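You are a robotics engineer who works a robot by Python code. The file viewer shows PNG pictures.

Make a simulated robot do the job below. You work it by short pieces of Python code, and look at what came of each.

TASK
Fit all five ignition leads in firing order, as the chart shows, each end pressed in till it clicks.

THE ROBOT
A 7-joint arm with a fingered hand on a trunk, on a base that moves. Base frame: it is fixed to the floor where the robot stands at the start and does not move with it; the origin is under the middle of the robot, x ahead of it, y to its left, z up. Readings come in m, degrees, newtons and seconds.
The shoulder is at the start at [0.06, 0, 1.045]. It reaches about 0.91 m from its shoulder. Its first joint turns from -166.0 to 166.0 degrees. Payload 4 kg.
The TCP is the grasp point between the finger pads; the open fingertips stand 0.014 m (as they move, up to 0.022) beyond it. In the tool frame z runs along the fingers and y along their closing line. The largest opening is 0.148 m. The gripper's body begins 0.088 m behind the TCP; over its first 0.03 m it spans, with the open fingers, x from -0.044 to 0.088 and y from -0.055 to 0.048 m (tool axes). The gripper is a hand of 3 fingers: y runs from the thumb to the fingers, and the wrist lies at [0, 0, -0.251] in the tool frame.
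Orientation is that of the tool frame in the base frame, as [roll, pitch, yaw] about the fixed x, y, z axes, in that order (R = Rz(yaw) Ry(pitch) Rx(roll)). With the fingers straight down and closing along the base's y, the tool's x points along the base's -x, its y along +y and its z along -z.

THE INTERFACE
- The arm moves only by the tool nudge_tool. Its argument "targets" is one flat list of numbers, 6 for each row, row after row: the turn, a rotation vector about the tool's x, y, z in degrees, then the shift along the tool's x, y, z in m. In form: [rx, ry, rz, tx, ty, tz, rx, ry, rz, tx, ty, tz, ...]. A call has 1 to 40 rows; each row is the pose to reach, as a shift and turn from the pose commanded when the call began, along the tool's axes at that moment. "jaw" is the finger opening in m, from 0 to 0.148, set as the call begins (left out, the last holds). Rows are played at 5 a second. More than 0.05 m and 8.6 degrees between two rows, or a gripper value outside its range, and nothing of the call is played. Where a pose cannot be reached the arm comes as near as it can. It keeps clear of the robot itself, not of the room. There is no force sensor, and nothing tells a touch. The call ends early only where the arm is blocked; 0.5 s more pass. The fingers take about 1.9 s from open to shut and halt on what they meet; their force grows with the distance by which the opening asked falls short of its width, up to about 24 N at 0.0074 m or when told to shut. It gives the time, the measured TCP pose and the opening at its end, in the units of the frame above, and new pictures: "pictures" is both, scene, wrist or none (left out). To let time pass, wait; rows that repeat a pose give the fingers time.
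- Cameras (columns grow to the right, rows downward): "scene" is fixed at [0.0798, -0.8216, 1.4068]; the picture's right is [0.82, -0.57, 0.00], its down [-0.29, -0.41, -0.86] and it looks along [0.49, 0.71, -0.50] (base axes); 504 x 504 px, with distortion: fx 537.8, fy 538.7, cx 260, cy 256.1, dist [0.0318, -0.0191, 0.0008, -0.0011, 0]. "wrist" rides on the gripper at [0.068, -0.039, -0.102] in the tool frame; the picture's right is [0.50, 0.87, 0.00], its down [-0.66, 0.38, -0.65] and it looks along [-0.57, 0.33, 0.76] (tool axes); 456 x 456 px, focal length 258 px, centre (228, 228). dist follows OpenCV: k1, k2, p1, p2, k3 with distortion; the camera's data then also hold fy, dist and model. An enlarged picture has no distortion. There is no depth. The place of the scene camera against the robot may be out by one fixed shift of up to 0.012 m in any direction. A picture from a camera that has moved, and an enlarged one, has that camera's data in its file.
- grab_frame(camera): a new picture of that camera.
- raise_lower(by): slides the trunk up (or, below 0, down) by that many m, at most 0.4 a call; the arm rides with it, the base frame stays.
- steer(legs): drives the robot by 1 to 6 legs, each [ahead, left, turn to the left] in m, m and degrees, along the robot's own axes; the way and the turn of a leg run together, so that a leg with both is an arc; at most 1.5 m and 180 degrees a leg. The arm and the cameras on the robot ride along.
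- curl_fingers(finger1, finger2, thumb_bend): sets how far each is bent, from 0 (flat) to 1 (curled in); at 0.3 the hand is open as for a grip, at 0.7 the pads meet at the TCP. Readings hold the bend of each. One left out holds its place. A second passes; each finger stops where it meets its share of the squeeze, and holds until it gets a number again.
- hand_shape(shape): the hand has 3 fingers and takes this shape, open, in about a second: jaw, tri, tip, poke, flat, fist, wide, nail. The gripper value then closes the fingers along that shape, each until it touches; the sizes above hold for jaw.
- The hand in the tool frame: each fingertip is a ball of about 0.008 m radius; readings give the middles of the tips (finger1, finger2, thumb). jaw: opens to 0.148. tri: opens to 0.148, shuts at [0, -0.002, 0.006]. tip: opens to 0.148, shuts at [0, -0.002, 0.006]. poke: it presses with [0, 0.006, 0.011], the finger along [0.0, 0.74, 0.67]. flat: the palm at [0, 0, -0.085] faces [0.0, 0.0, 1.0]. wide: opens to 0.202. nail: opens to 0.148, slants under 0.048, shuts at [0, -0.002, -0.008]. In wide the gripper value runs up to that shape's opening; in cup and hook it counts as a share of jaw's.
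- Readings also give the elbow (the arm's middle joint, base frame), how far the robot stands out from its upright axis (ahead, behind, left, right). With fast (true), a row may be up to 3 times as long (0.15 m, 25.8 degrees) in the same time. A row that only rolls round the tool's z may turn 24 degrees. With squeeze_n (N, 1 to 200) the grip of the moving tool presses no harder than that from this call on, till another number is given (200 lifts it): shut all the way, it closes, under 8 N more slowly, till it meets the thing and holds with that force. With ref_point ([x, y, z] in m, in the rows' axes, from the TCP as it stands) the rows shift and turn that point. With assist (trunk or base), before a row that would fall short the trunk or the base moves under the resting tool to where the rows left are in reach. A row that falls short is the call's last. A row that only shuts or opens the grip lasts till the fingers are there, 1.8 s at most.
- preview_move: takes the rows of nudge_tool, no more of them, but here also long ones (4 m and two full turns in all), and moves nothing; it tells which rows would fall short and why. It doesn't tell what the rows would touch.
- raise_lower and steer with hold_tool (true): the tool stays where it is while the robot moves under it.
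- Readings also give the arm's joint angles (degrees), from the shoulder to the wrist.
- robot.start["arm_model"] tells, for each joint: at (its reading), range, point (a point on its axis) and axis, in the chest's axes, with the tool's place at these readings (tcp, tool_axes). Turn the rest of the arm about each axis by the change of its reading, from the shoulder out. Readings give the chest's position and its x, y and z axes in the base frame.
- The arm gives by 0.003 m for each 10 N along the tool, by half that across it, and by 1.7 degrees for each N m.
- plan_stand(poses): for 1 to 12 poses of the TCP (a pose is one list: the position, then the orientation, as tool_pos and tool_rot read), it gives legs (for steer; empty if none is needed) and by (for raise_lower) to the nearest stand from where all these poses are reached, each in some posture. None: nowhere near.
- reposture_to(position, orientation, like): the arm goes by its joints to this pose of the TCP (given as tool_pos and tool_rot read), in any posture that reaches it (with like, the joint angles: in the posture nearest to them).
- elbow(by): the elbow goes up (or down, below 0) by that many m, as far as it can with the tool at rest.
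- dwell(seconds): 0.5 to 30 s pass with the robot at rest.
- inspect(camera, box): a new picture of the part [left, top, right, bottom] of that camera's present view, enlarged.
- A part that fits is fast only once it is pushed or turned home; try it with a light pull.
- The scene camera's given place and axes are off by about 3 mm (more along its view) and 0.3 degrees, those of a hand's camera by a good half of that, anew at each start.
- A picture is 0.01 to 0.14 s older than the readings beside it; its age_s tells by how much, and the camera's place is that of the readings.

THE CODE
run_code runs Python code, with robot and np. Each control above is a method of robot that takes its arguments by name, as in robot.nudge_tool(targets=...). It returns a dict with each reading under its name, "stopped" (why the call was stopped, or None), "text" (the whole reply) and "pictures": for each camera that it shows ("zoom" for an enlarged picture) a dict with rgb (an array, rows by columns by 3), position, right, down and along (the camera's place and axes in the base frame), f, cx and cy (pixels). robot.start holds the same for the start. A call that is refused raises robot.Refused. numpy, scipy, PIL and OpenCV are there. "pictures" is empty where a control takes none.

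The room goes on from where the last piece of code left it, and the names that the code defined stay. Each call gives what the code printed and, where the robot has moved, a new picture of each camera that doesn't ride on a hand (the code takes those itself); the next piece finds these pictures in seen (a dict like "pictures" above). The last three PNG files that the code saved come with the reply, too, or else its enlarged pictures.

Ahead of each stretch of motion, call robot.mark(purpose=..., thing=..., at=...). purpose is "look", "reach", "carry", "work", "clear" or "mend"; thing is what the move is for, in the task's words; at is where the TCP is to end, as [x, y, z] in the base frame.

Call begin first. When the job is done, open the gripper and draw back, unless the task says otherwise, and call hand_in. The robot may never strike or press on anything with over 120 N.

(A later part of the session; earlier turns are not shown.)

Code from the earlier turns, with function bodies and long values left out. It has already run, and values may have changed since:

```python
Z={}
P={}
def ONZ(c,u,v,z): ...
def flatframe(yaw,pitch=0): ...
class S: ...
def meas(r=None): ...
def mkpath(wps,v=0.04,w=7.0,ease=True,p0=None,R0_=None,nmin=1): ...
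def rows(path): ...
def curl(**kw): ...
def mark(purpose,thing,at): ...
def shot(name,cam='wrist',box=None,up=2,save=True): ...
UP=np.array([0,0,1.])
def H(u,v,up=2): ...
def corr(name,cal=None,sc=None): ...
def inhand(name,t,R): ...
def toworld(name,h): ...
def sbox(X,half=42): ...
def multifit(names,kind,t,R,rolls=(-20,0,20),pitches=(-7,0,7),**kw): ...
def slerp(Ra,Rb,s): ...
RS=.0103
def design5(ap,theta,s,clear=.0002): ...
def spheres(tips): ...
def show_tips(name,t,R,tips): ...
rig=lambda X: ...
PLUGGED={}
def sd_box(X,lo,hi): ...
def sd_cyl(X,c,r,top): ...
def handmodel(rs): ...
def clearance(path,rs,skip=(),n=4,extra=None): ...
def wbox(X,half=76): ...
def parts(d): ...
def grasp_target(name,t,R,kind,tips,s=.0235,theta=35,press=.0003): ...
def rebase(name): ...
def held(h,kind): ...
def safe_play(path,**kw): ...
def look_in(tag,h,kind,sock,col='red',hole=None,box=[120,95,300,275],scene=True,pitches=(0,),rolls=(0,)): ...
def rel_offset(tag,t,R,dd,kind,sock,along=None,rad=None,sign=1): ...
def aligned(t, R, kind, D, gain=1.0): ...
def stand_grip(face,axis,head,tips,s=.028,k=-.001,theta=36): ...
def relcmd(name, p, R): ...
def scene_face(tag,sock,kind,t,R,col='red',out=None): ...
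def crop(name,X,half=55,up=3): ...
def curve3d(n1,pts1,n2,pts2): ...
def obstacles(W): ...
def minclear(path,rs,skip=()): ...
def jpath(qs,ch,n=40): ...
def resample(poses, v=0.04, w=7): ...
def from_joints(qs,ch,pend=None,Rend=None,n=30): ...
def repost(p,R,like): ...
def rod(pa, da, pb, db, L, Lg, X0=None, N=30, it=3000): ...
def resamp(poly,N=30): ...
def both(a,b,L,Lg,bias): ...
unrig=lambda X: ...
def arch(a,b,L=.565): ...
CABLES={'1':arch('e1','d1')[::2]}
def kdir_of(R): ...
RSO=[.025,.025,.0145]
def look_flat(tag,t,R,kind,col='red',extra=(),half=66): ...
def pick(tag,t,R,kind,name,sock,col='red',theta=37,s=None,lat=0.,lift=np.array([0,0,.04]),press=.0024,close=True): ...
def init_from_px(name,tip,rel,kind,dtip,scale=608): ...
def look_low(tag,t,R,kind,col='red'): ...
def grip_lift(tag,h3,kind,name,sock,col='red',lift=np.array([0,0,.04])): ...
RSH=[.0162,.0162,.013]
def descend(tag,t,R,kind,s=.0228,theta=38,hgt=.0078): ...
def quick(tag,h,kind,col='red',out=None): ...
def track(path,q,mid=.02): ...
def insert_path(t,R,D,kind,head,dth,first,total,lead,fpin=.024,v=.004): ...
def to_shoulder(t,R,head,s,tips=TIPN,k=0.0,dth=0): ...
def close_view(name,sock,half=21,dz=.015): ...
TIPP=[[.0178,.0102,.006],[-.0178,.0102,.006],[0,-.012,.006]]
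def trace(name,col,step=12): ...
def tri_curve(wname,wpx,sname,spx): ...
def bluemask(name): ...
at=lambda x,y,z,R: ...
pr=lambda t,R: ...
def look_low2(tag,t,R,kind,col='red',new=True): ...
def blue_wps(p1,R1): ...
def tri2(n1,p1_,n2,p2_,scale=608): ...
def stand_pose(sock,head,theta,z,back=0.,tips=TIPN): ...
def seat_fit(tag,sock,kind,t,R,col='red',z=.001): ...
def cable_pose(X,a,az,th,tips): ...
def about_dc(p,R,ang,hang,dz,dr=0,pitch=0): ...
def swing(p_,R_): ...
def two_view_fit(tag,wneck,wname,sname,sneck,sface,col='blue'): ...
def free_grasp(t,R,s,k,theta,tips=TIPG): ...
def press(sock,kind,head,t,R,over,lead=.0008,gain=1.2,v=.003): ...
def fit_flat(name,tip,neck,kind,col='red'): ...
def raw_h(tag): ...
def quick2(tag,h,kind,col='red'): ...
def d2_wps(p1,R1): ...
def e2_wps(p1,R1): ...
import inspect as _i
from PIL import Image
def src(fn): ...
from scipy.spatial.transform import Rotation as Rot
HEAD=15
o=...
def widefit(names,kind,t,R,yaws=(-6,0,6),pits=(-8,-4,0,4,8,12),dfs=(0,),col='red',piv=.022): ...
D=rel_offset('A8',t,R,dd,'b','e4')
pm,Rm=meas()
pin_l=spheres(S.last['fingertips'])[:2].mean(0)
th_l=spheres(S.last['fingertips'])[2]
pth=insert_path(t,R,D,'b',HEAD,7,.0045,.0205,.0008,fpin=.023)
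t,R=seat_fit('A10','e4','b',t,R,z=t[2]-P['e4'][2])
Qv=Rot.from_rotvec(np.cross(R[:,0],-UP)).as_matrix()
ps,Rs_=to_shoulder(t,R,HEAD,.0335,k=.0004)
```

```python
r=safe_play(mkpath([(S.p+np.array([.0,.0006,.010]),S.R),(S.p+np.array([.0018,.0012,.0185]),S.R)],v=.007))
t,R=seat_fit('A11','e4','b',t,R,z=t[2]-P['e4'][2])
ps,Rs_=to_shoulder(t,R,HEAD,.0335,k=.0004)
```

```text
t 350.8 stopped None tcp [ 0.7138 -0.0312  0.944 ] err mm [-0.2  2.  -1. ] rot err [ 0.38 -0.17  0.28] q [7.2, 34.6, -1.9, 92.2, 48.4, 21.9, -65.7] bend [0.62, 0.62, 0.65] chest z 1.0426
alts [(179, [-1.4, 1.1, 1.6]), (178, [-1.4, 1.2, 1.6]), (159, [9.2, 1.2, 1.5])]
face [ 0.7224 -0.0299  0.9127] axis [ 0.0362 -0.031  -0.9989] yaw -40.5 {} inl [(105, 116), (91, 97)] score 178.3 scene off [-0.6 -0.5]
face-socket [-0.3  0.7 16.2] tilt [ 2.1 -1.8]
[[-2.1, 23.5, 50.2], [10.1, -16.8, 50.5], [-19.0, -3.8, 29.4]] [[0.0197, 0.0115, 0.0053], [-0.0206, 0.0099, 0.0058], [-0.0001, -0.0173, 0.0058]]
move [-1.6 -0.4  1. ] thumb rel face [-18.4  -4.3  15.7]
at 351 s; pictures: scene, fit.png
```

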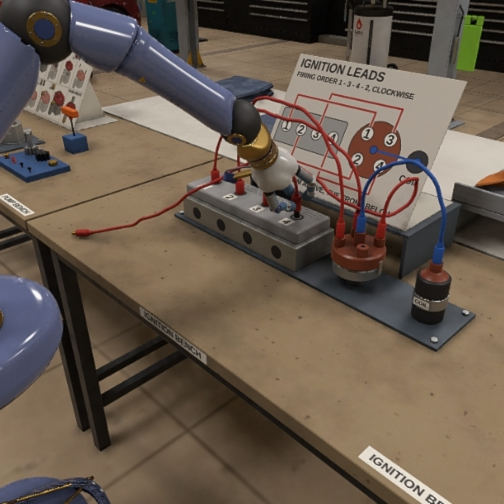

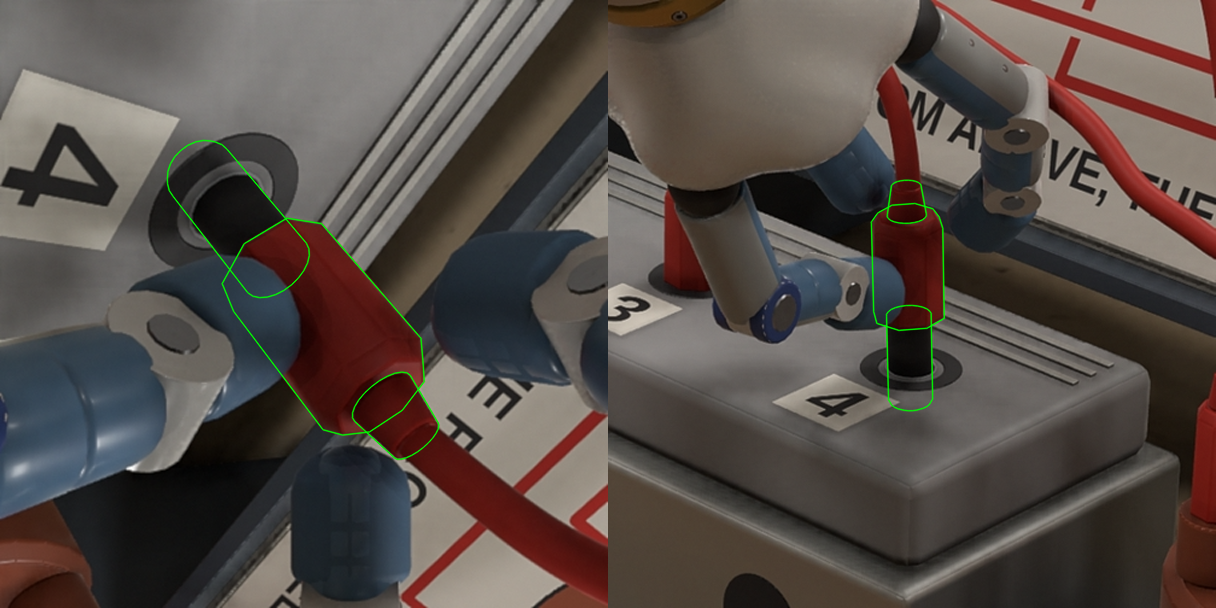

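```python
r=safe_play([(S.p+np.array([-.0012,-.001,.001]),S.R)])
r=curl(finger1=.9,finger2=.9)
t,R=seat_fit('A12','e4','b',t,R,z=t[2]-P['e4'][2])
```

```text
t 351.4 stopped None tcp [ 0.7119 -0.0314  0.946 ] err mm [-0.9  2.8  0. ] rot err [ 0.41 -0.27  0.18] q [7.2, 34.2, -1.9, 92.6, 48.4, 22.0, -65.7] bend [0.62, 0.62, 0.64] chest z 1.0426
t 352.6 stopped None tcp [ 0.7121 -0.0324  0.9485] err mm [-0.7  1.8  2.5] rot err [ 0.38 -0.17  0.28] q [7.1, 34.2, -2.1, 92.4, 48.3, 22.1, -65.5] bend [0.68, 0.69, 0.66] chest z 1.0427
tips [[0.0125, 0.006, 0.0031], [-0.0122, 0.0049, 0.0039], [0.0, -0.0174, 0.007]] opening 0.0111
alts [(128, [0.9, 3.5, 1.4]), (117, [11.3, 3.5, 1.0]), (116, [11.4, 3.4, 1.0])]
face [ 0.7214 -0.0309  0.9137] axis [ 0.0758 -0.0184 -0.997 ] yaw -13.6 {} inl [(69, 89), (64, 74)] score 126.8 scene off [-0.9 -0.1]
face-socket [-1.3 -0.3 17.1] tilt [ 4.3 -1.1]
[[-6.2, 13.4, 53.6], [1.3, -11.3, 53.1], [-20.0, -4.8, 32.9]] [[0.0125, 0.006, 0.0031], [-0.0122, 0.0049, 0.0039], [0.0, -0.0174, 0.007]]
at 353 s; pictures: scene, fit.png
```

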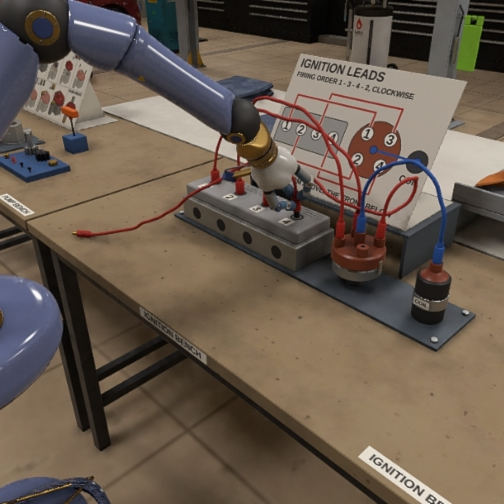

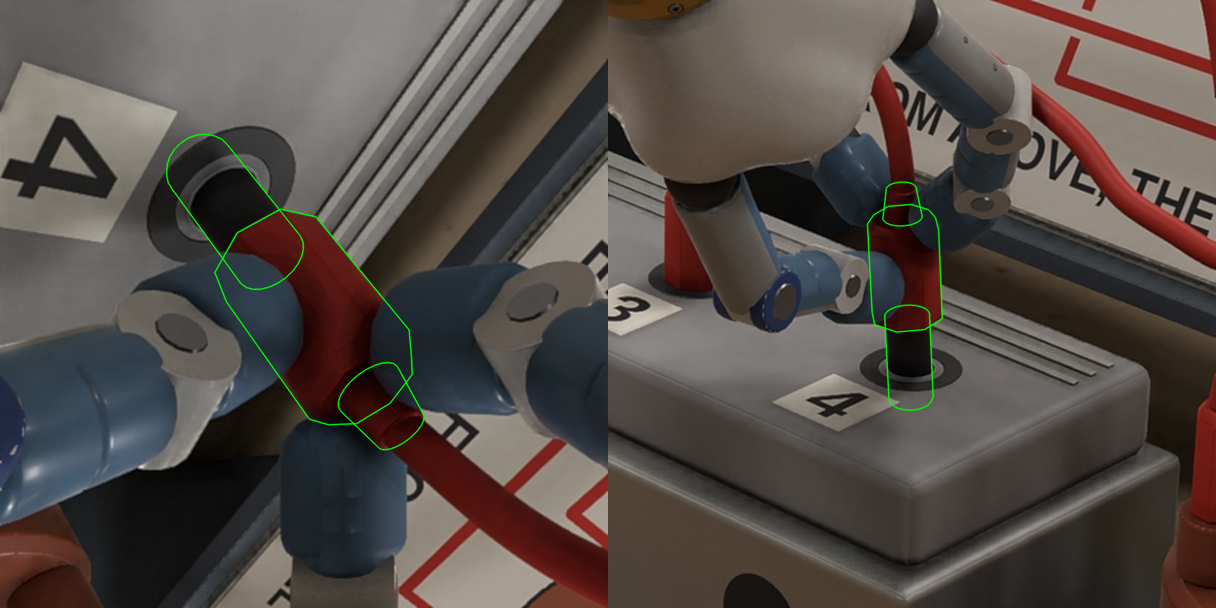

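```python
r=safe_play([(S.p+np.array([.002,-.0007,0]),S.R),(S.p+np.array([.0038,-.0012,-.001]),S.R),(S.p+np.array([.0038,-.0012,-.004]),S.R),(S.p+np.array([.0038,-.0012,-.007]),S.R)])
t,R=seat_fit('A13','e4','b',t,R,z=.010)
```

```text
t 353.8 stopped None tcp [ 0.7156 -0.0325  0.9432] err mm [-1.   2.9  4.2] rot err [ 0.29 -0.2   0.08] q [7.6, 35.1, -1.6, 91.9, 48.5, 21.8, -66.0] bend [0.69, 0.69, 0.66] chest z 1.0427
alts [(121, [0.7, 1.1, -1.0]), (120, [0.5, 1.1, -1.0]), (119, [12.8, 0.8, -1.2])]
face [ 0.7232 -0.0308  0.9089] axis [ 0.0387  0.0151 -0.9991] yaw 21.3 {} inl [(74, 88), (56, 62)] score 120.6 scene off [-0.9 -0.2]
face-socket [ 0.5 -0.1 12.3] tilt [2.2 0.9]
[[-2.7, 13.3, 48.3], [4.7, -11.5, 47.9], [-16.5, -4.9, 27.6]] [[0.0125, 0.006, 0.0031], [-0.0122, 0.0049, 0.0039], [0.0, -0.0174, 0.007]]
at 354 s; pictures: scene, fit.png
```

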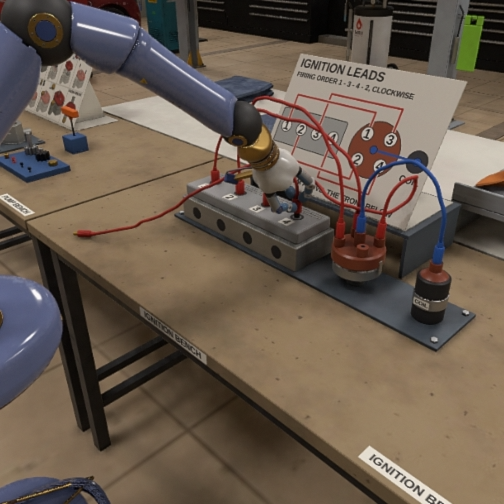

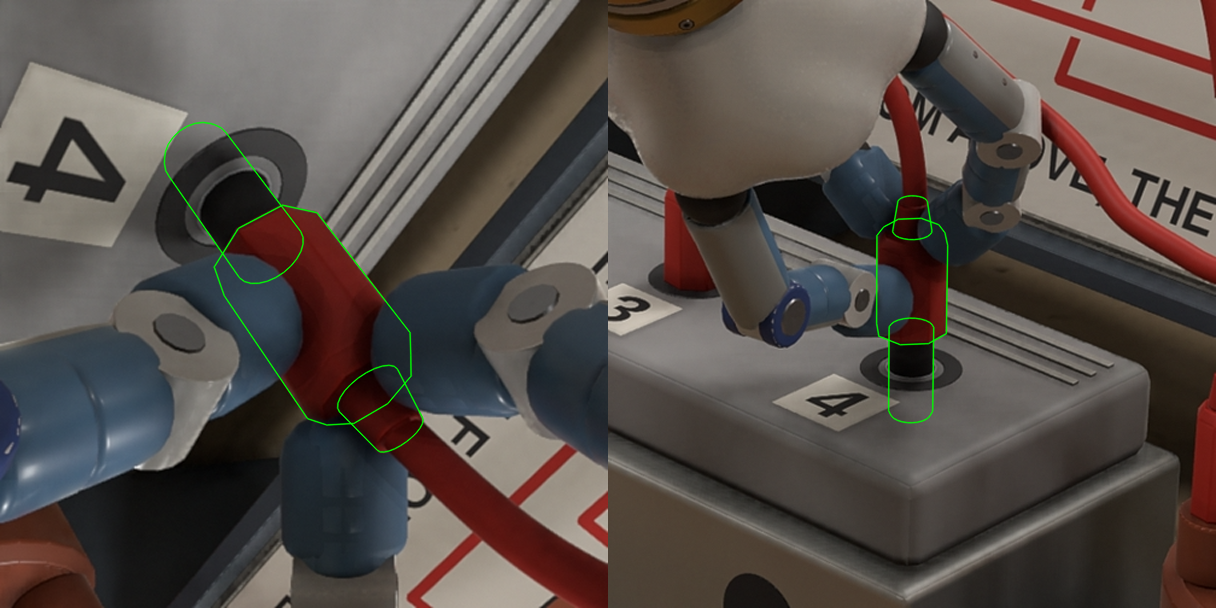

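```python
r=safe_play(mkpath([(S.p+np.array([0,-.0005,-.0123-.0045]),S.R)],v=.003,ease=False))
t,R=seat_fit('A14','e4','b',t,R,z=.0)
```

```text
t 355.4 stopped None tcp [ 0.7157 -0.0333  0.9268] err mm [-0.9  2.6  4.6] rot err [ 0.25 -0.42  0.19] q [9.4, 36.5, 0.8, 92.4, 50.0, 19.6, -68.7] bend [0.68, 0.69, 0.63] chest z 1.0424
alts [(96, [2.0, 0.7, -0.3]), (94, [2.0, 0.7, -0.3]), (92, [2.2, 0.8, -0.3])]
face [ 0.7248 -0.0312  0.8938] axis [ 0.0691  0.0027 -0.9976] yaw 2.2 {} inl [(62, 70), (28, 42)] score 83.9 scene off [-0.7  0.1]
face-socket [ 2.1 -0.5 -2.7] tilt [4.  0.2]
[[-2.8, 12.7, 32.2], [3.2, -12.4, 33.1], [-19.2, -6.6, 11.9]] [[0.0117, 0.008, 0.0028], [-0.0114, 0.0057, 0.0016], [-0.0004, -0.0192, 0.0045]]
at 355 s; pictures: scene, fit.png
```

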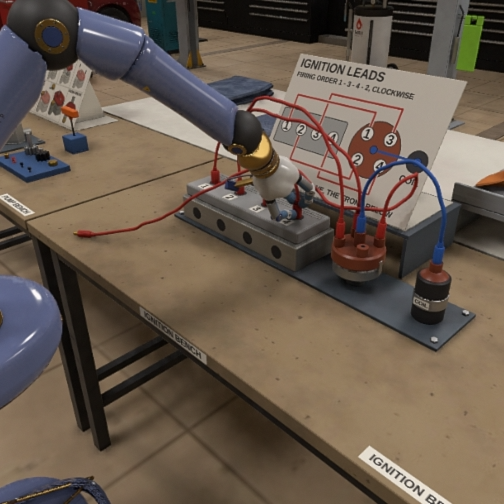

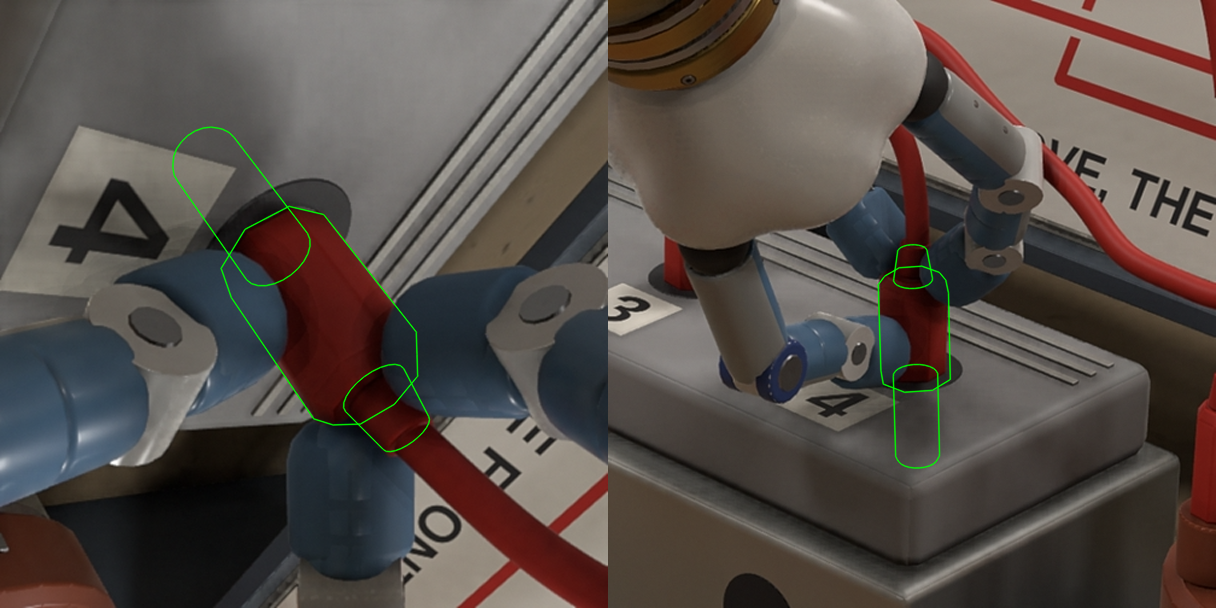

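```python
close_view('cv','e4')
t_=P['e4'].copy(); R_v=Rot.from_rotvec(np.cross(R[:,0],-UP)).as_matrix()@R
print(scene_face('A15','e4','b',t_,R_v))
```

```text
A15 scene face height mm -2.54 score 42
(array([ 0.7228, -0.0308,  0.894 ]), array([[-0.0058,  0.1426, -0.9898],
       [-0.0266, -0.9895, -0.1424],
       [-0.9996,  0.0255,  0.0096]]))
at 355 s; pictures: cv.png
```

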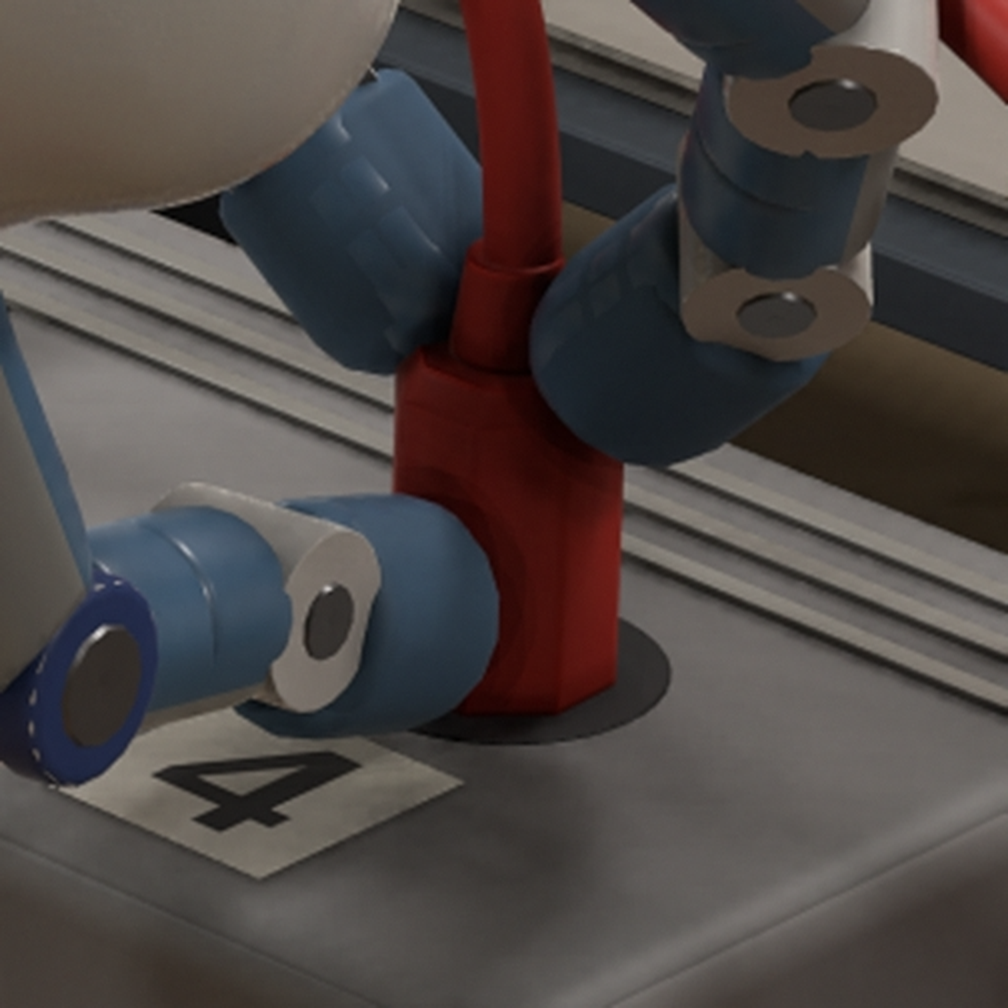

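```python
fw=np.array([np.cos(np.radians(HEAD)),np.sin(np.radians(HEAD)),0])
mark('work','light pull on lead 4 at cylinder 4',S.p+UP*.009)
r=safe_play(mkpath([(S.p+UP*.0095-fw*.0015,S.R)],v=.0035,ease=False))
print(S.last['fingertips'])
print(scene_face('A16','e4','b',t_,R_v))
close_view('cv','e4')
```

```text
t 356.4 stopped None tcp [ 0.7159 -0.0361  0.932 ] err mm [0.8 0.2 0.3] rot err [ 0.23 -0.01  0.18] q [8.5, 35.9, -0.4, 92.2, 48.9, 20.8, -67.1] bend [0.69, 0.7, 0.65] chest z 1.0423
[[0.0113, 0.0051, 0.0036], [-0.011, 0.0051, 0.0014], [-0.0003, -0.0184, 0.0055]]
A16 scene face height mm -0.14 score 39
(array([ 0.7225, -0.0304,  0.8964]), array([[ 0.0062,  0.1718, -0.9851],
       [ 0.0019, -0.9851, -0.1718],
       [-1.    , -0.0008, -0.0064]]))
at 356 s; pictures: scene, cv.png
```

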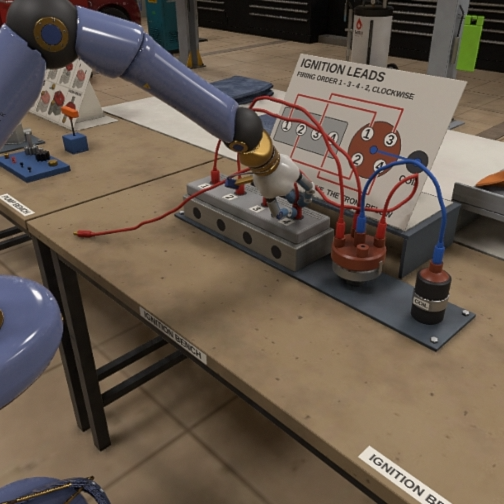

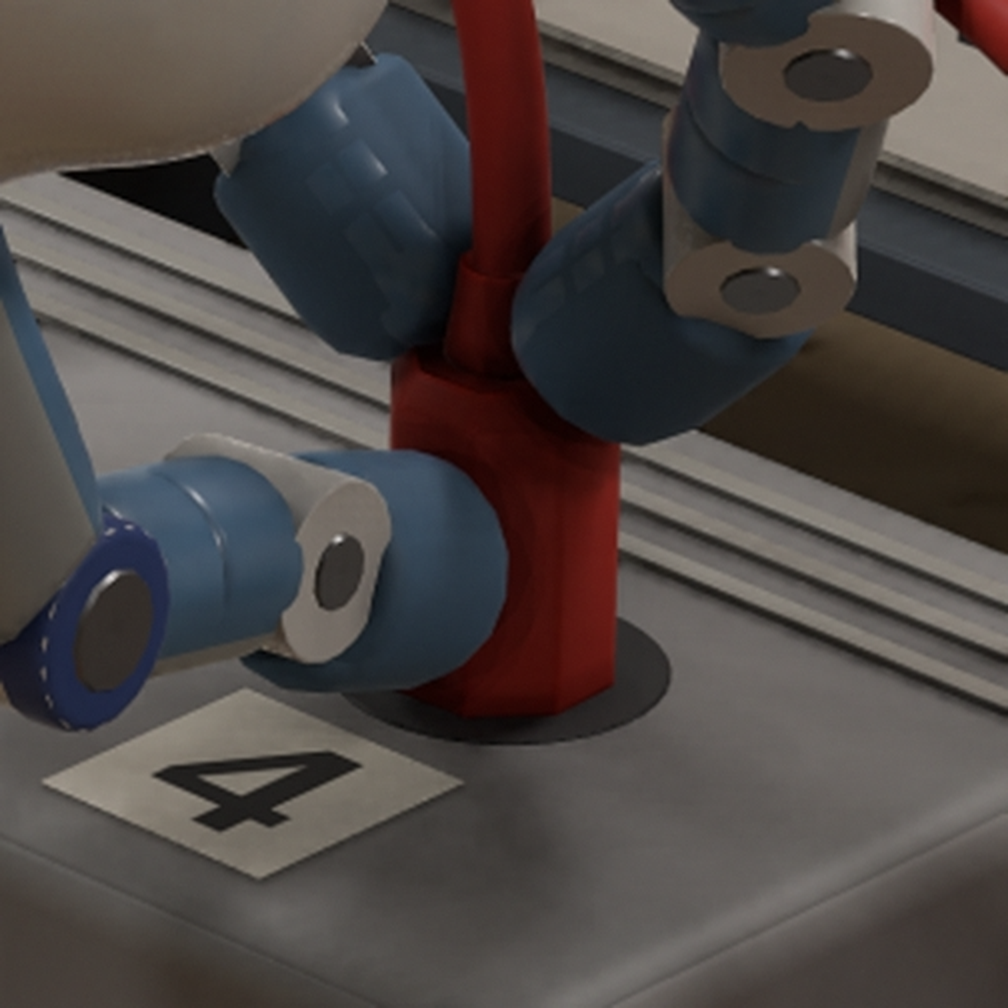

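```python
r=safe_play(mkpath([(S.p+UP*.004-fw*.0005,S.R)],v=.002,ease=False))
print(S.last['fingertips'])
print(scene_face('A17','e4','b',t_,R_v))
close_view('cv','e4')
g=robot.inspect(camera='scene',box=[50,150,230,330])
Image.fromarray(g['pictures']['zoom']['rgb']).resize((1008,1008),Image.LANCZOS).save('s1.png')
```

```text
t 357.6 stopped None tcp [ 0.7155 -0.0339  0.9343] err mm [ 0.9  2.5 -1.4] rot err [0.17 0.18 0.17] q [8.2, 35.6, -0.8, 92.3, 48.5, 21.1, -66.6] bend [0.69, 0.71, 0.64] chest z 1.0423
[[0.0108, 0.0046, 0.0035], [-0.0097, 0.0042, 0.0017], [-0.0001, -0.0174, 0.0047]]
A17 scene face height mm 0.02 score 41
(array([ 0.7224, -0.0304,  0.8966]), array([[ 0.0064,  0.171 , -0.9852],
       [ 0.0047, -0.9853, -0.171 ],
       [-1.    , -0.0036, -0.0071]]))
at 358 s; pictures: scene, cv.png, s1.png
```

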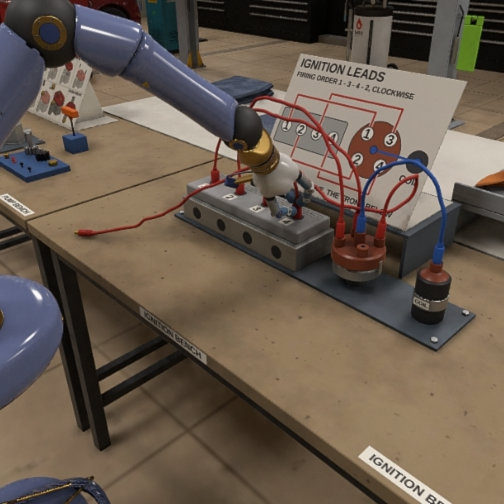

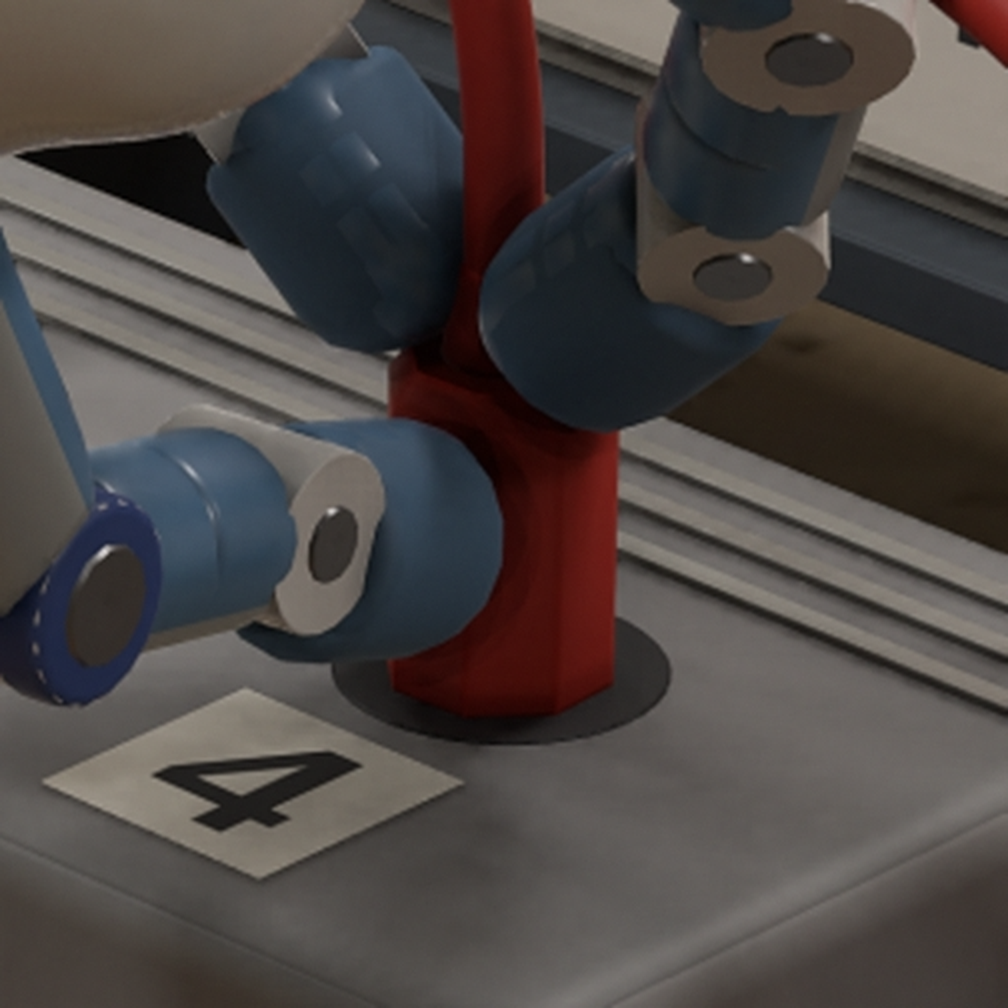

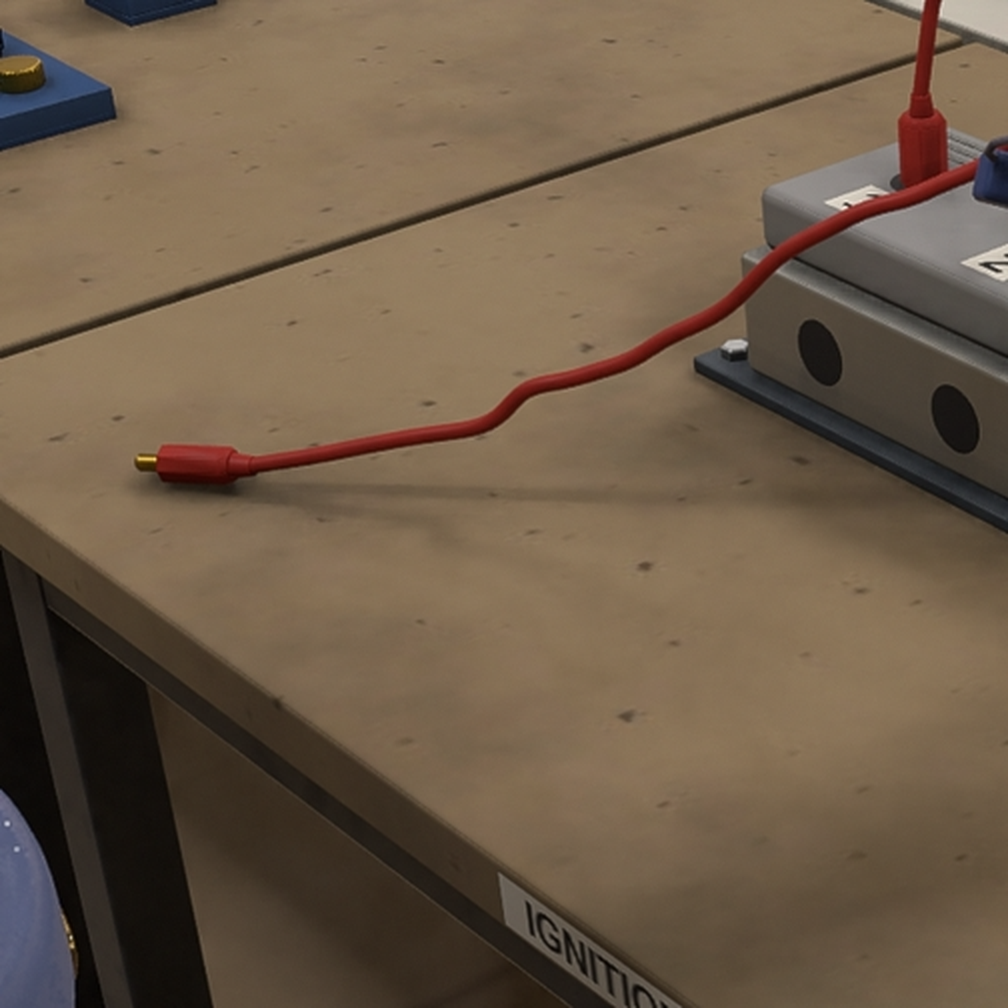

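```python
PLUGGED['e4']='b'
o=fit_flat('AG0',(148,465),(191,465),'g')
print(o)
```

```text
Traceback (most recent call last):
  File "code234", line 2, in <module>
    o=fit_flat('AG0',(148,465),(191,465),'g')
  File "code186", line 2, in fit_flat
    z=ZT+DIM[kind]['ap'];a=ONZ(name,*H(*tip),z);b=ONZ(name,*H(*neck),z)
                           ~~~^^^^^^^^^^^^^^^^^
  File "code9", line 2, in ONZ
    def ONZ(c,u,v,z): return onz(corr(c),u,v,z)
                                 ~~~~^^^
  File "code22", line 17, in corr
    p=Z[name];cal=CAL if cal is None else cal;q=dict(p)
      ~^^^^^^
KeyError: 'AG0'
at 358 s; pictures: none, as the robot has not moved
```

```python
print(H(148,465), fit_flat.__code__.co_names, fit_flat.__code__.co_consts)
shot('AG0',cam='scene',save=False)
o=fit_flat('AG0',(148,465),(191,465),'g')
print(o)
```

```text
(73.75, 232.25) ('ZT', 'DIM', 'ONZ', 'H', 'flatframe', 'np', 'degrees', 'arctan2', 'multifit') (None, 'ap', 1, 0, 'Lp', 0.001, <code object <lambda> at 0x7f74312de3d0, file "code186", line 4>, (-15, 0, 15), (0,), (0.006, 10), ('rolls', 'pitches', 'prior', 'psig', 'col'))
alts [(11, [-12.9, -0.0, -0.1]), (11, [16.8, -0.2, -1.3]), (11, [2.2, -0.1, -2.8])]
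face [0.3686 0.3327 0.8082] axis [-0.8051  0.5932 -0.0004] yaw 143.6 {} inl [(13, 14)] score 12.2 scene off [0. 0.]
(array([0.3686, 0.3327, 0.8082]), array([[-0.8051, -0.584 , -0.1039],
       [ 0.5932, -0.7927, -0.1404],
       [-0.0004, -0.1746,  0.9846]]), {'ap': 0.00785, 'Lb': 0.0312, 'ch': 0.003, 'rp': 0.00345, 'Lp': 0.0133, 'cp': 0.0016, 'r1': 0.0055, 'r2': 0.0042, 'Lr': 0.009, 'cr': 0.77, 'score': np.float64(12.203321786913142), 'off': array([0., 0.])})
at 358 s; pictures: fit.png
```

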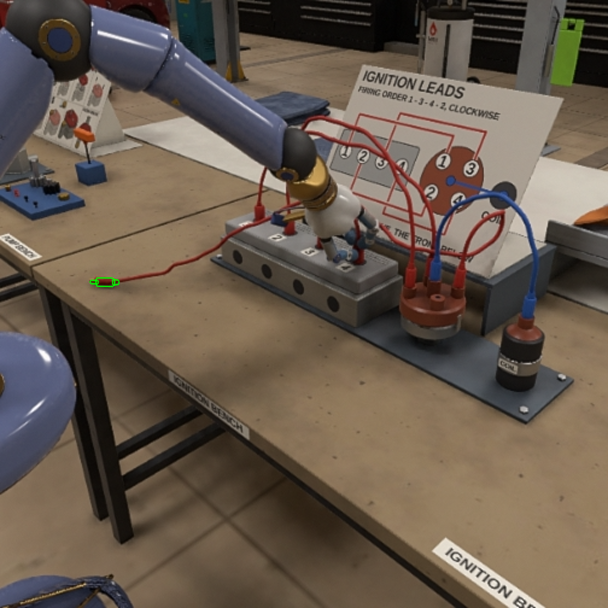

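```python
tG,RG=o[0],o[1]
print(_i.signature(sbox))
shot('AG1',cam='scene',box=sbox(tG-RG[:,0]*.012),save=False)
tG,RG,_=multifit(['AG1'],'g',tG,RG,rolls=(-15,0,15),pitches=(0,),flat=True)
RG0=flatframe(np.degrees(np.arctan2(RG[1,0],RG[0,0])))
pg,Rg=grasp_target(None,tG,RG0,'g',TIPP,s=.023,theta=44,press=RS-.0085)
print(pg,Rg)
wpsG=[(S.p-fw*.015+UP*.003,S.R),(S.p-fw*.075+UP*.015,slerp(S.R,Rg,.06)),(np.array([.50,.07,.975]),slerp(S.R,Rg,.5)),(pg+np.array([.012,-.03,.085]),slerp(S.R,Rg,.94)),(pg+UP*.03,Rg)]
pathG=mkpath(wpsG,v=.04,w=8)
oG=track(pathG,np.array(S.last['joint angles']))
print(len(pathG));print(oG)
clearance(pathG,RSO,skip=('plug e4','lead e4'))
print(robot.preview_move(targets=rows(pathG))['text'])
```

```text
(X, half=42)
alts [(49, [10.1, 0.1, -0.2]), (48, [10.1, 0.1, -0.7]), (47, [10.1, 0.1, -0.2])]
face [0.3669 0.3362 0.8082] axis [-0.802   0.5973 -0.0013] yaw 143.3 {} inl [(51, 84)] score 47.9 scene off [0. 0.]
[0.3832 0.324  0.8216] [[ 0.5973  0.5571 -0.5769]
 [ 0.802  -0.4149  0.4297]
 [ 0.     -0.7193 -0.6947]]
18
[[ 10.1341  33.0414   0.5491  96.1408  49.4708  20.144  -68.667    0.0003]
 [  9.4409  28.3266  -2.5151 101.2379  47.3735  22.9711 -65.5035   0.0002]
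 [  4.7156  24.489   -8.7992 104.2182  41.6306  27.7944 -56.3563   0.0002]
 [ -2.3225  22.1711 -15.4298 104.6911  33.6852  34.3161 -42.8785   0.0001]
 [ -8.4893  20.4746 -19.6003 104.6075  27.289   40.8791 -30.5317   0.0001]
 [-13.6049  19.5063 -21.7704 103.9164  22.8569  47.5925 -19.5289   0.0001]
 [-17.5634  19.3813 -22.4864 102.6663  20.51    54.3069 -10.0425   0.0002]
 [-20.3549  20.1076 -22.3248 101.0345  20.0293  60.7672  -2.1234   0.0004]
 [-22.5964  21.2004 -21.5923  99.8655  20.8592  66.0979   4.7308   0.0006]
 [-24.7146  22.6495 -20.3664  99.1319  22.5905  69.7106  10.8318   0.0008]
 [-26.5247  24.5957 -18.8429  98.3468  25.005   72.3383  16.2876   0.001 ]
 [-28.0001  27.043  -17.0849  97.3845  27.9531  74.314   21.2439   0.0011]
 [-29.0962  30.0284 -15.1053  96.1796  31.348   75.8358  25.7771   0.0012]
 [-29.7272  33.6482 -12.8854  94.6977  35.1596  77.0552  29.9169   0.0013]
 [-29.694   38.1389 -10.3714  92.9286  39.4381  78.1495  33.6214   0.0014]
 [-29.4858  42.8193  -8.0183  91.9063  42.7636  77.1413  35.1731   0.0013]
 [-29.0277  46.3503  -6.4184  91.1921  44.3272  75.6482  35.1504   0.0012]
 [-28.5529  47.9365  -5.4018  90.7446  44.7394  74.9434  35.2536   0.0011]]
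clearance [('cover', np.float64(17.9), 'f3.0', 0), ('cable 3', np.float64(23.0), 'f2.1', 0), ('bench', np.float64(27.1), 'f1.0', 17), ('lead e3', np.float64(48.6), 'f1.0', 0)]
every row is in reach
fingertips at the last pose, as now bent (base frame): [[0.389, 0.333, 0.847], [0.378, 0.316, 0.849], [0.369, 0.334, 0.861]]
at 358 s; pictures: scene, fit.png
```

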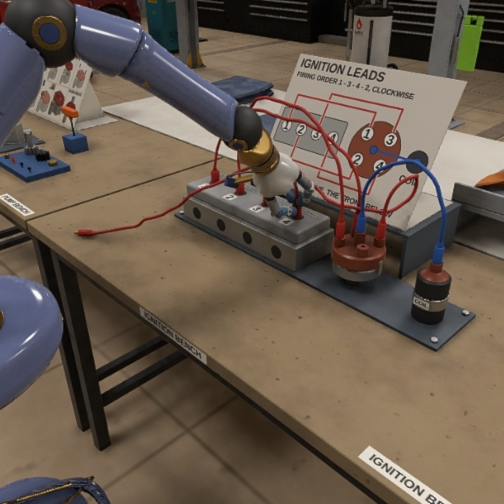

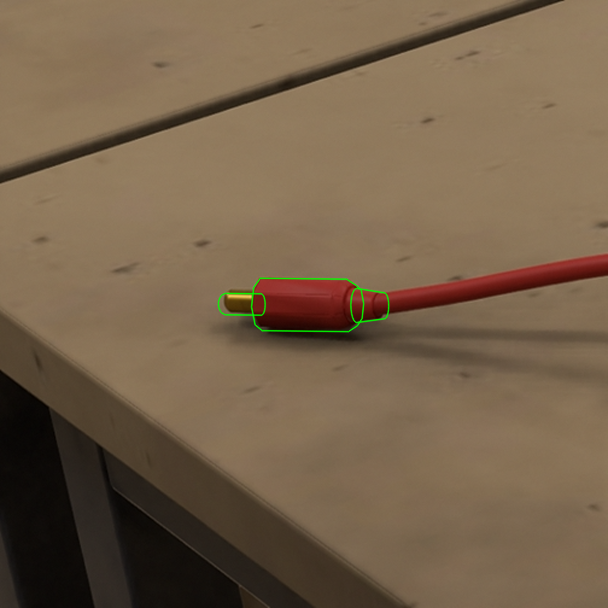

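```python
mark('clear','lead 4 boot at cylinder 4',S.p-fw*.075+UP*.015)
r=curl(finger1=.64,finger2=.64,thumb_bend=.655)
r=safe_play(pathG[:3])
shot('AG2',cam='scene',save=False)
Image.fromarray(Z['AG2']['rgb']).resize((1008,1008),Image.LANCZOS).save('s1.png')
shot('AG2w',cam='wrist',save=False)
Image.fromarray(Z['AG2w']['rgb']).resize((912,912),Image.LANCZOS).save('w.png')
```

```text
t 359.4 stopped None tcp [ 0.7128 -0.0358  0.9359] err mm [-1.8  0.6  0.2] rot err [0.2  0.09 0.18] q [8.4, 35.3, -0.8, 92.5, 48.6, 21.1, -66.7] bend [0.64, 0.64, 0.65] chest z 1.0424
tips [[0.0172, 0.0099, 0.005], [-0.0169, 0.0102, 0.0049], [-0.0006, -0.0172, 0.0062]] opening 0.0165
t 360.6 stopped None tcp [ 0.629  -0.0536  0.9531] err mm [ 0.4  0.8 -0.2] rot err [ 0.27 -0.07  0.14] q [3.8, 24.3, -10.0, 104.3, 42.8, 28.2, -57.3] bend [0.64, 0.64, 0.65] chest z 1.0426
at 361 s; pictures: scene, s1.png, w.png
```

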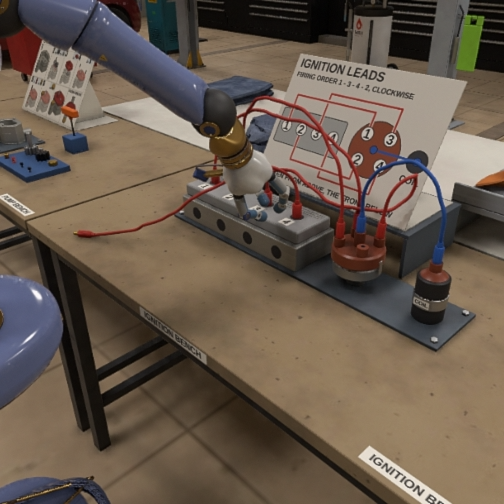

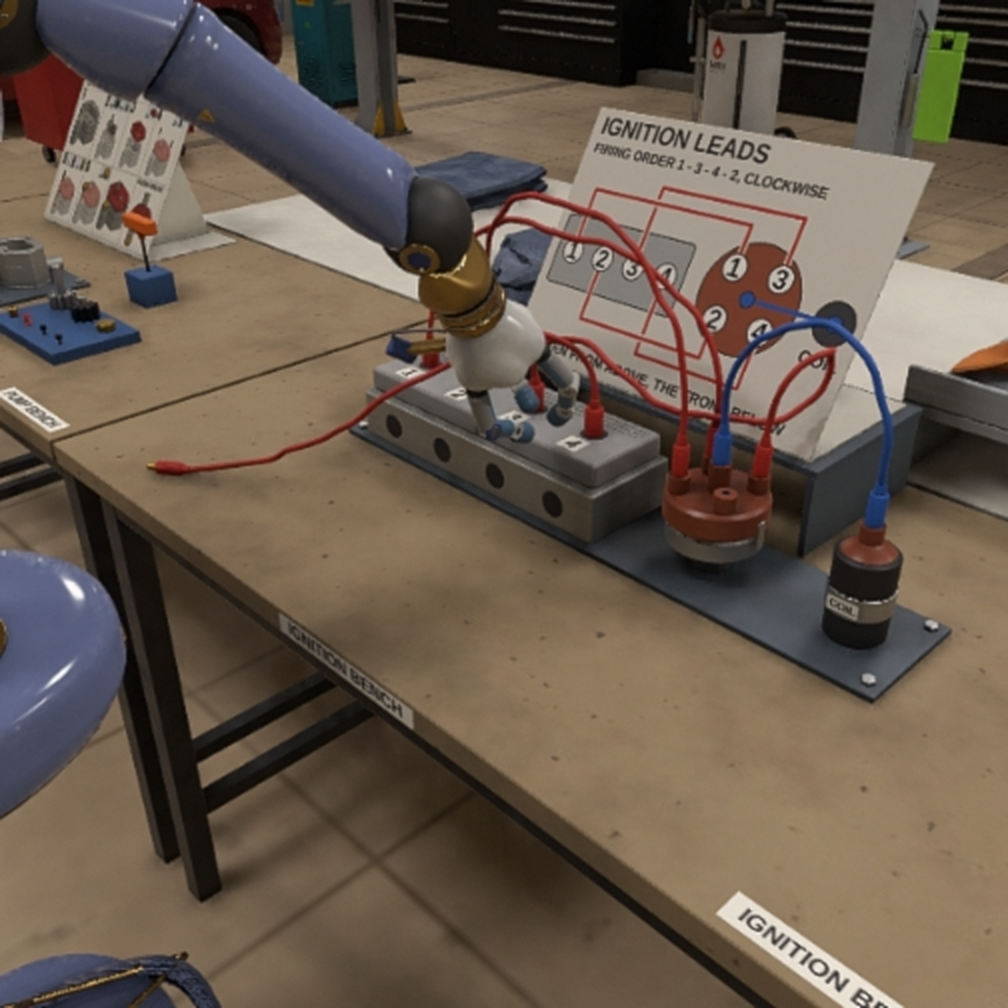

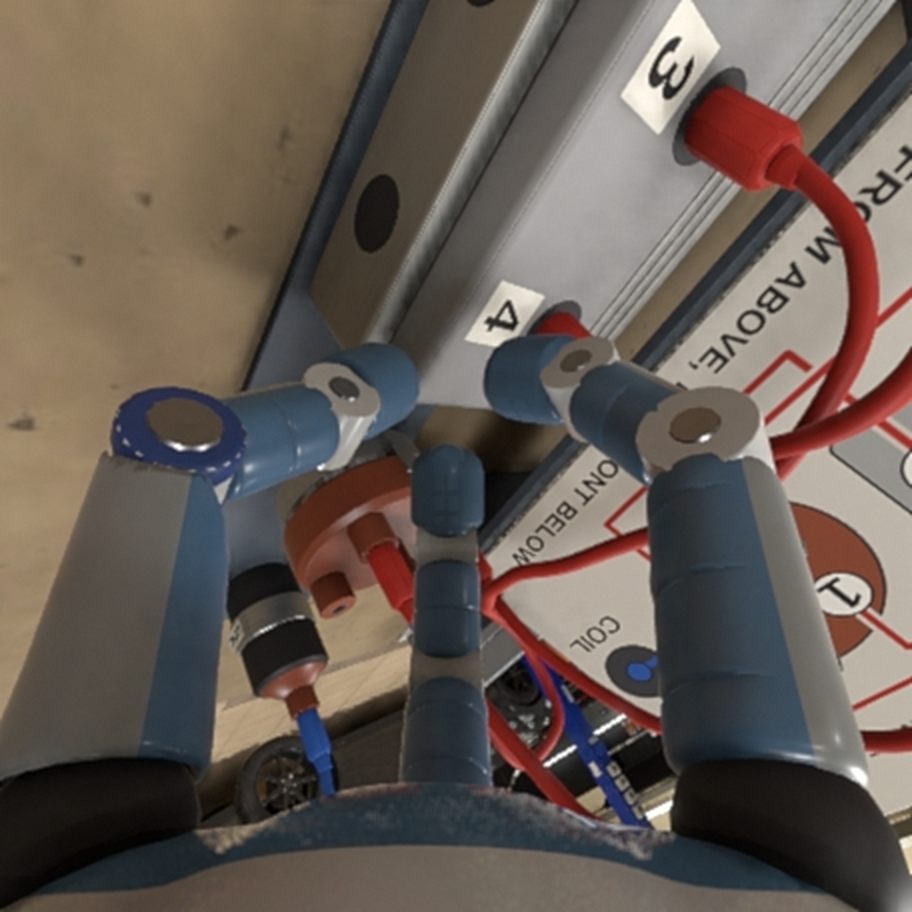

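```python
shot('AG3',cam='scene',box=sbox(tG-RG[:,0]*.012),save=False)
o=fit_flat('AG2',(147,466),(192,469),'g')
tG,RG,_=multifit(['AG3'],'g',o[0],o[1],rolls=(-15,0,15),pitches=(0,),flat=True)
a_=P['e4'].copy(); b_=tG-RG[:,0]*.04
nrm=np.cross(b_-a_,UP); nrm/=np.linalg.norm(nrm)
cq=corr('AG2')
cv_=[]
for u,v in [(595,398),(593,375),(580,353),(555,340),(500,345),(445,367),(410,383),(380,398),(345,425),(310,443),(280,453),(255,461),(220,466),(192,469)]:
    X0=ONZ('AG2',*H(u,v),.8); c0=np.array(cq['position']); d=X0-c0
    s_=((a_-c0)@nrm)/(d@nrm); cv_.append(c0+s_*d)
cv_=np.array(cv_); print(cv_)
CABLES['4']=resamp(cv_,40) if 'resamp' in globals() else cv_
print(np.shape(CABLES['4']),np.shape(CABLES['2']))
RG0=flatframe(np.degrees(np.arctan2(RG[1,0],RG[0,0])))
pg,Rg=grasp_target(None,tG,RG0,'g',TIPP,s=.023,theta=44,press=RS-.0085)
wpsG=[(np.array([.56,-.015,.975]),slerp(S.R,Rg,.17)),(np.array([.47,.10,.98]),slerp(S.R,Rg,.55)),(pg+np.array([.008,-.03,.085]),slerp(S.R,Rg,.95)),(pg+UP*.03,Rg)]
pathG=mkpath(wpsG,v=.04,w=8)
print(len(pathG)); clearance(pathG,RSO,n=6); clearance([(pg,Rg)],RSO,n=6)
```

```text
alts [(11, [-12.2, -0.0, 0.4]), (11, [17.1, 0.1, 0.5]), (10, [-4.4, 0.1, -0.5])]
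face [0.3653 0.3325 0.8082] axis [-0.7396  0.673  -0.0002] yaw 137.7 {} inl [(12, 12)] score 11.4 scene off [0. 0.]
alts [(85, [10.8, 0.6, -2.6]), (85, [10.8, 0.6, -2.6]), (85, [10.8, 0.6, -2.6])]
face [0.3657 0.3333 0.8081] axis [-0.7077  0.7065 -0.0058] yaw 135.0 {} inl [(90, 92)] score 85.1 scene off [0. 0.]
[[ 0.7224 -0.0304  0.9378]
 [ 0.7205 -0.0284  0.9632]
 [ 0.7107 -0.0184  0.9861]
 [ 0.6927  0.      0.9983]
 [ 0.6528  0.0407  0.9889]
 [ 0.6114  0.083   0.9604]
 [ 0.584   0.111   0.9393]
 [ 0.5597  0.1358  0.9191]
 [ 0.5298  0.1663  0.8833]
 [ 0.4996  0.1972  0.8573]
 [ 0.4734  0.224   0.8413]
 [ 0.4512  0.2466  0.8282]
 [ 0.4203  0.2782  0.8175]
 [ 0.3953  0.3037  0.8102]]
(41, 3) (16, 3)
16
clearance [('cable 4', np.float64(25.4), 'f2.0', 15), ('bench', np.float64(27.1), 'f1.0', 15), ('cover', np.float64(66.8), 'f2.0', 0), ('plug e4', np.float64(82.0), 'f2.0', 0), ('lead e4', np.float64(83.5), 'f2.0', 0), ('block', np.float64(91.2), 'f2.0', 0)]
clearance [('bench', np.float64(-2.9), 'f1.0', 0), ('cable 4', np.float64(14.2), 'f2.0', 0), ('cover', np.float64(108.0), 'wrist', 0), ('cable 1', np.float64(121.4), 'wrist', 0), ('lead e1', np.float64(123.8), 'wrist', 0), ('block', np.float64(124.7), 'wrist', 0)]
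at 361 s; pictures: fit.png
```

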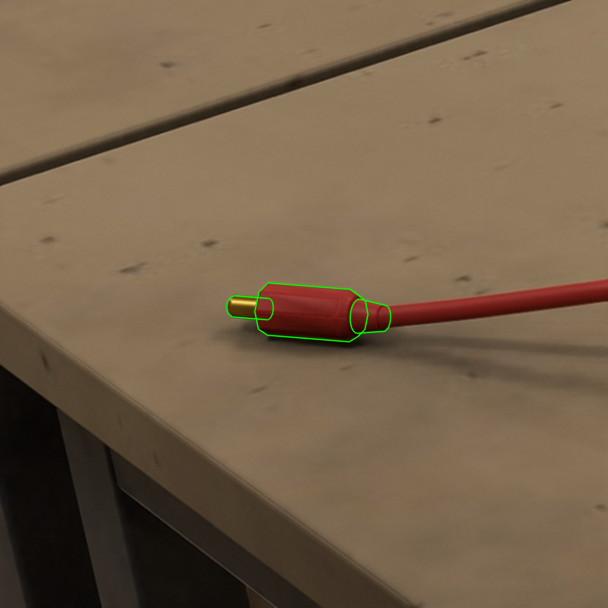

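```python
mark('reach','brass end of lead 4',pg)
r=safe_play(pathG)
print(S.last['fingertips'])
res=look_flat('AG4',tG,RG0,'g')
tG1,RG1=res
```

```text
t 364.2 stopped None tcp [0.3793 0.3203 0.8516] err mm [-0.9  1.4 -0. ] rot err [-0.14 -0.   -0.05] q [-29.6, 44.2, -8.4, 98.5, 51.3, 70.6, 34.9] bend [0.64, 0.64, 0.65] chest z 1.0423
[[0.0172, 0.0099, 0.005], [-0.017, 0.0089, 0.0059], [-0.0006, -0.0172, 0.0062]]
alts [(66, [18.6, 0.2, -1.2]), (62, [5.7, 1.8, -1.0]), (61, [6.5, 1.7, -1.0])]
face [0.3662 0.3317 0.8081] axis [-0.6929  0.721  -0.0065] yaw 133.9 {} inl [(68, 75)] score 65.2 scene off [0. 0.]
roll 18.9
pad centres in plug frame mm [[-19.7, -19.6, 32.1], [-19.6, 16.8, 31.7], [1.9, -0.7, 53.1]]
at 364 s; pictures: scene, fit.png
```

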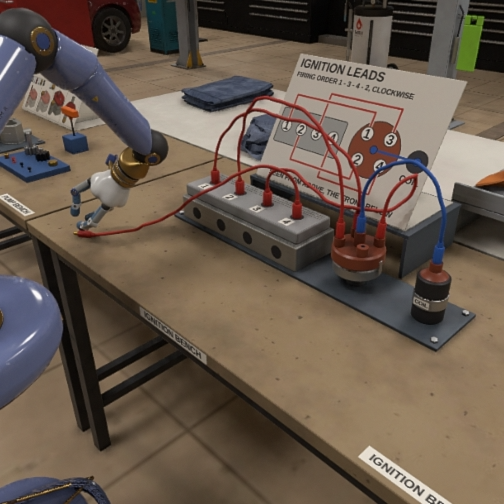

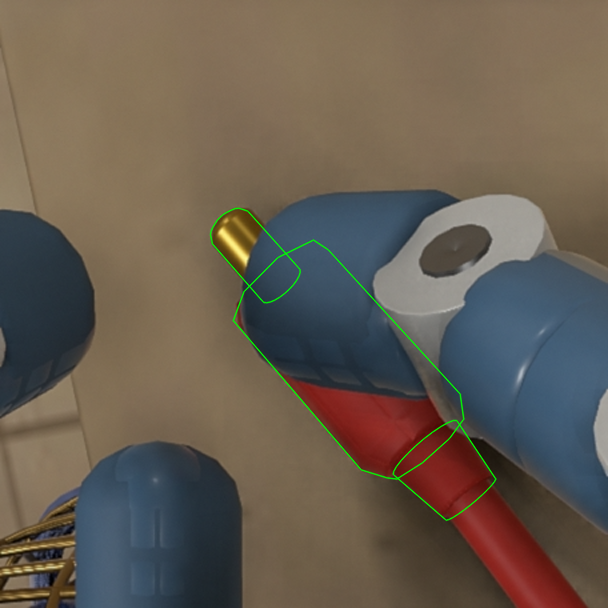

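```python
RG1f=flatframe(np.degrees(np.arctan2(RG1[1,0],RG1[0,0])))
tips0=np.array(S.last['fingertips'])
r=descend('AG4',tG1,RG1f,'g',s=.023,theta=44,hgt=.0085)
tG2,RG2,hG,T=look_low2('AG5',tG1,RG1,'g')
raw_h('AG5')
print(np.array(S.last['fingertips'])-tips0)
```

```text
t 366.1 stopped None tcp [0.3803 0.3169 0.8197] err mm [-1.2  1.4 -0.7] rot err [-0.12  0.13  0.06] q [-29.3, 48.1, -8.9, 98.7, 53.8, 68.4, 31.4] bend [0.64, 0.64, 0.65] chest z 1.0427
[90, 88, 87, 87, 86, 85, 83, 82, 75, 75, 75, 73]
face [0.3651 0.332  0.8068] axis [-0.6818  0.7315 -0.0067] yaw 133.0 {} inl [(92, 106)] score 87.7 scene off [0. 0.]
pad centres in plug frame mm [[-23.5, -17.9, 5.8], [-24.2, 16.8, -3.1], [-3.0, 5.2, 22.2]]
pad heights over bench [7.6867 7.8934] plug centre 6.6103142055427 roll 14.7
raw tip heights [9.42 9.62] [[0.017, 0.0089, 0.0061], [-0.017, 0.0089, 0.0059], [-0.0006, -0.0172, 0.0062]]
[[-0.0002 -0.001   0.0011]
 [ 0.      0.      0.    ]
 [ 0.      0.      0.    ]]
at 366 s; pictures: scene, fit.png
```

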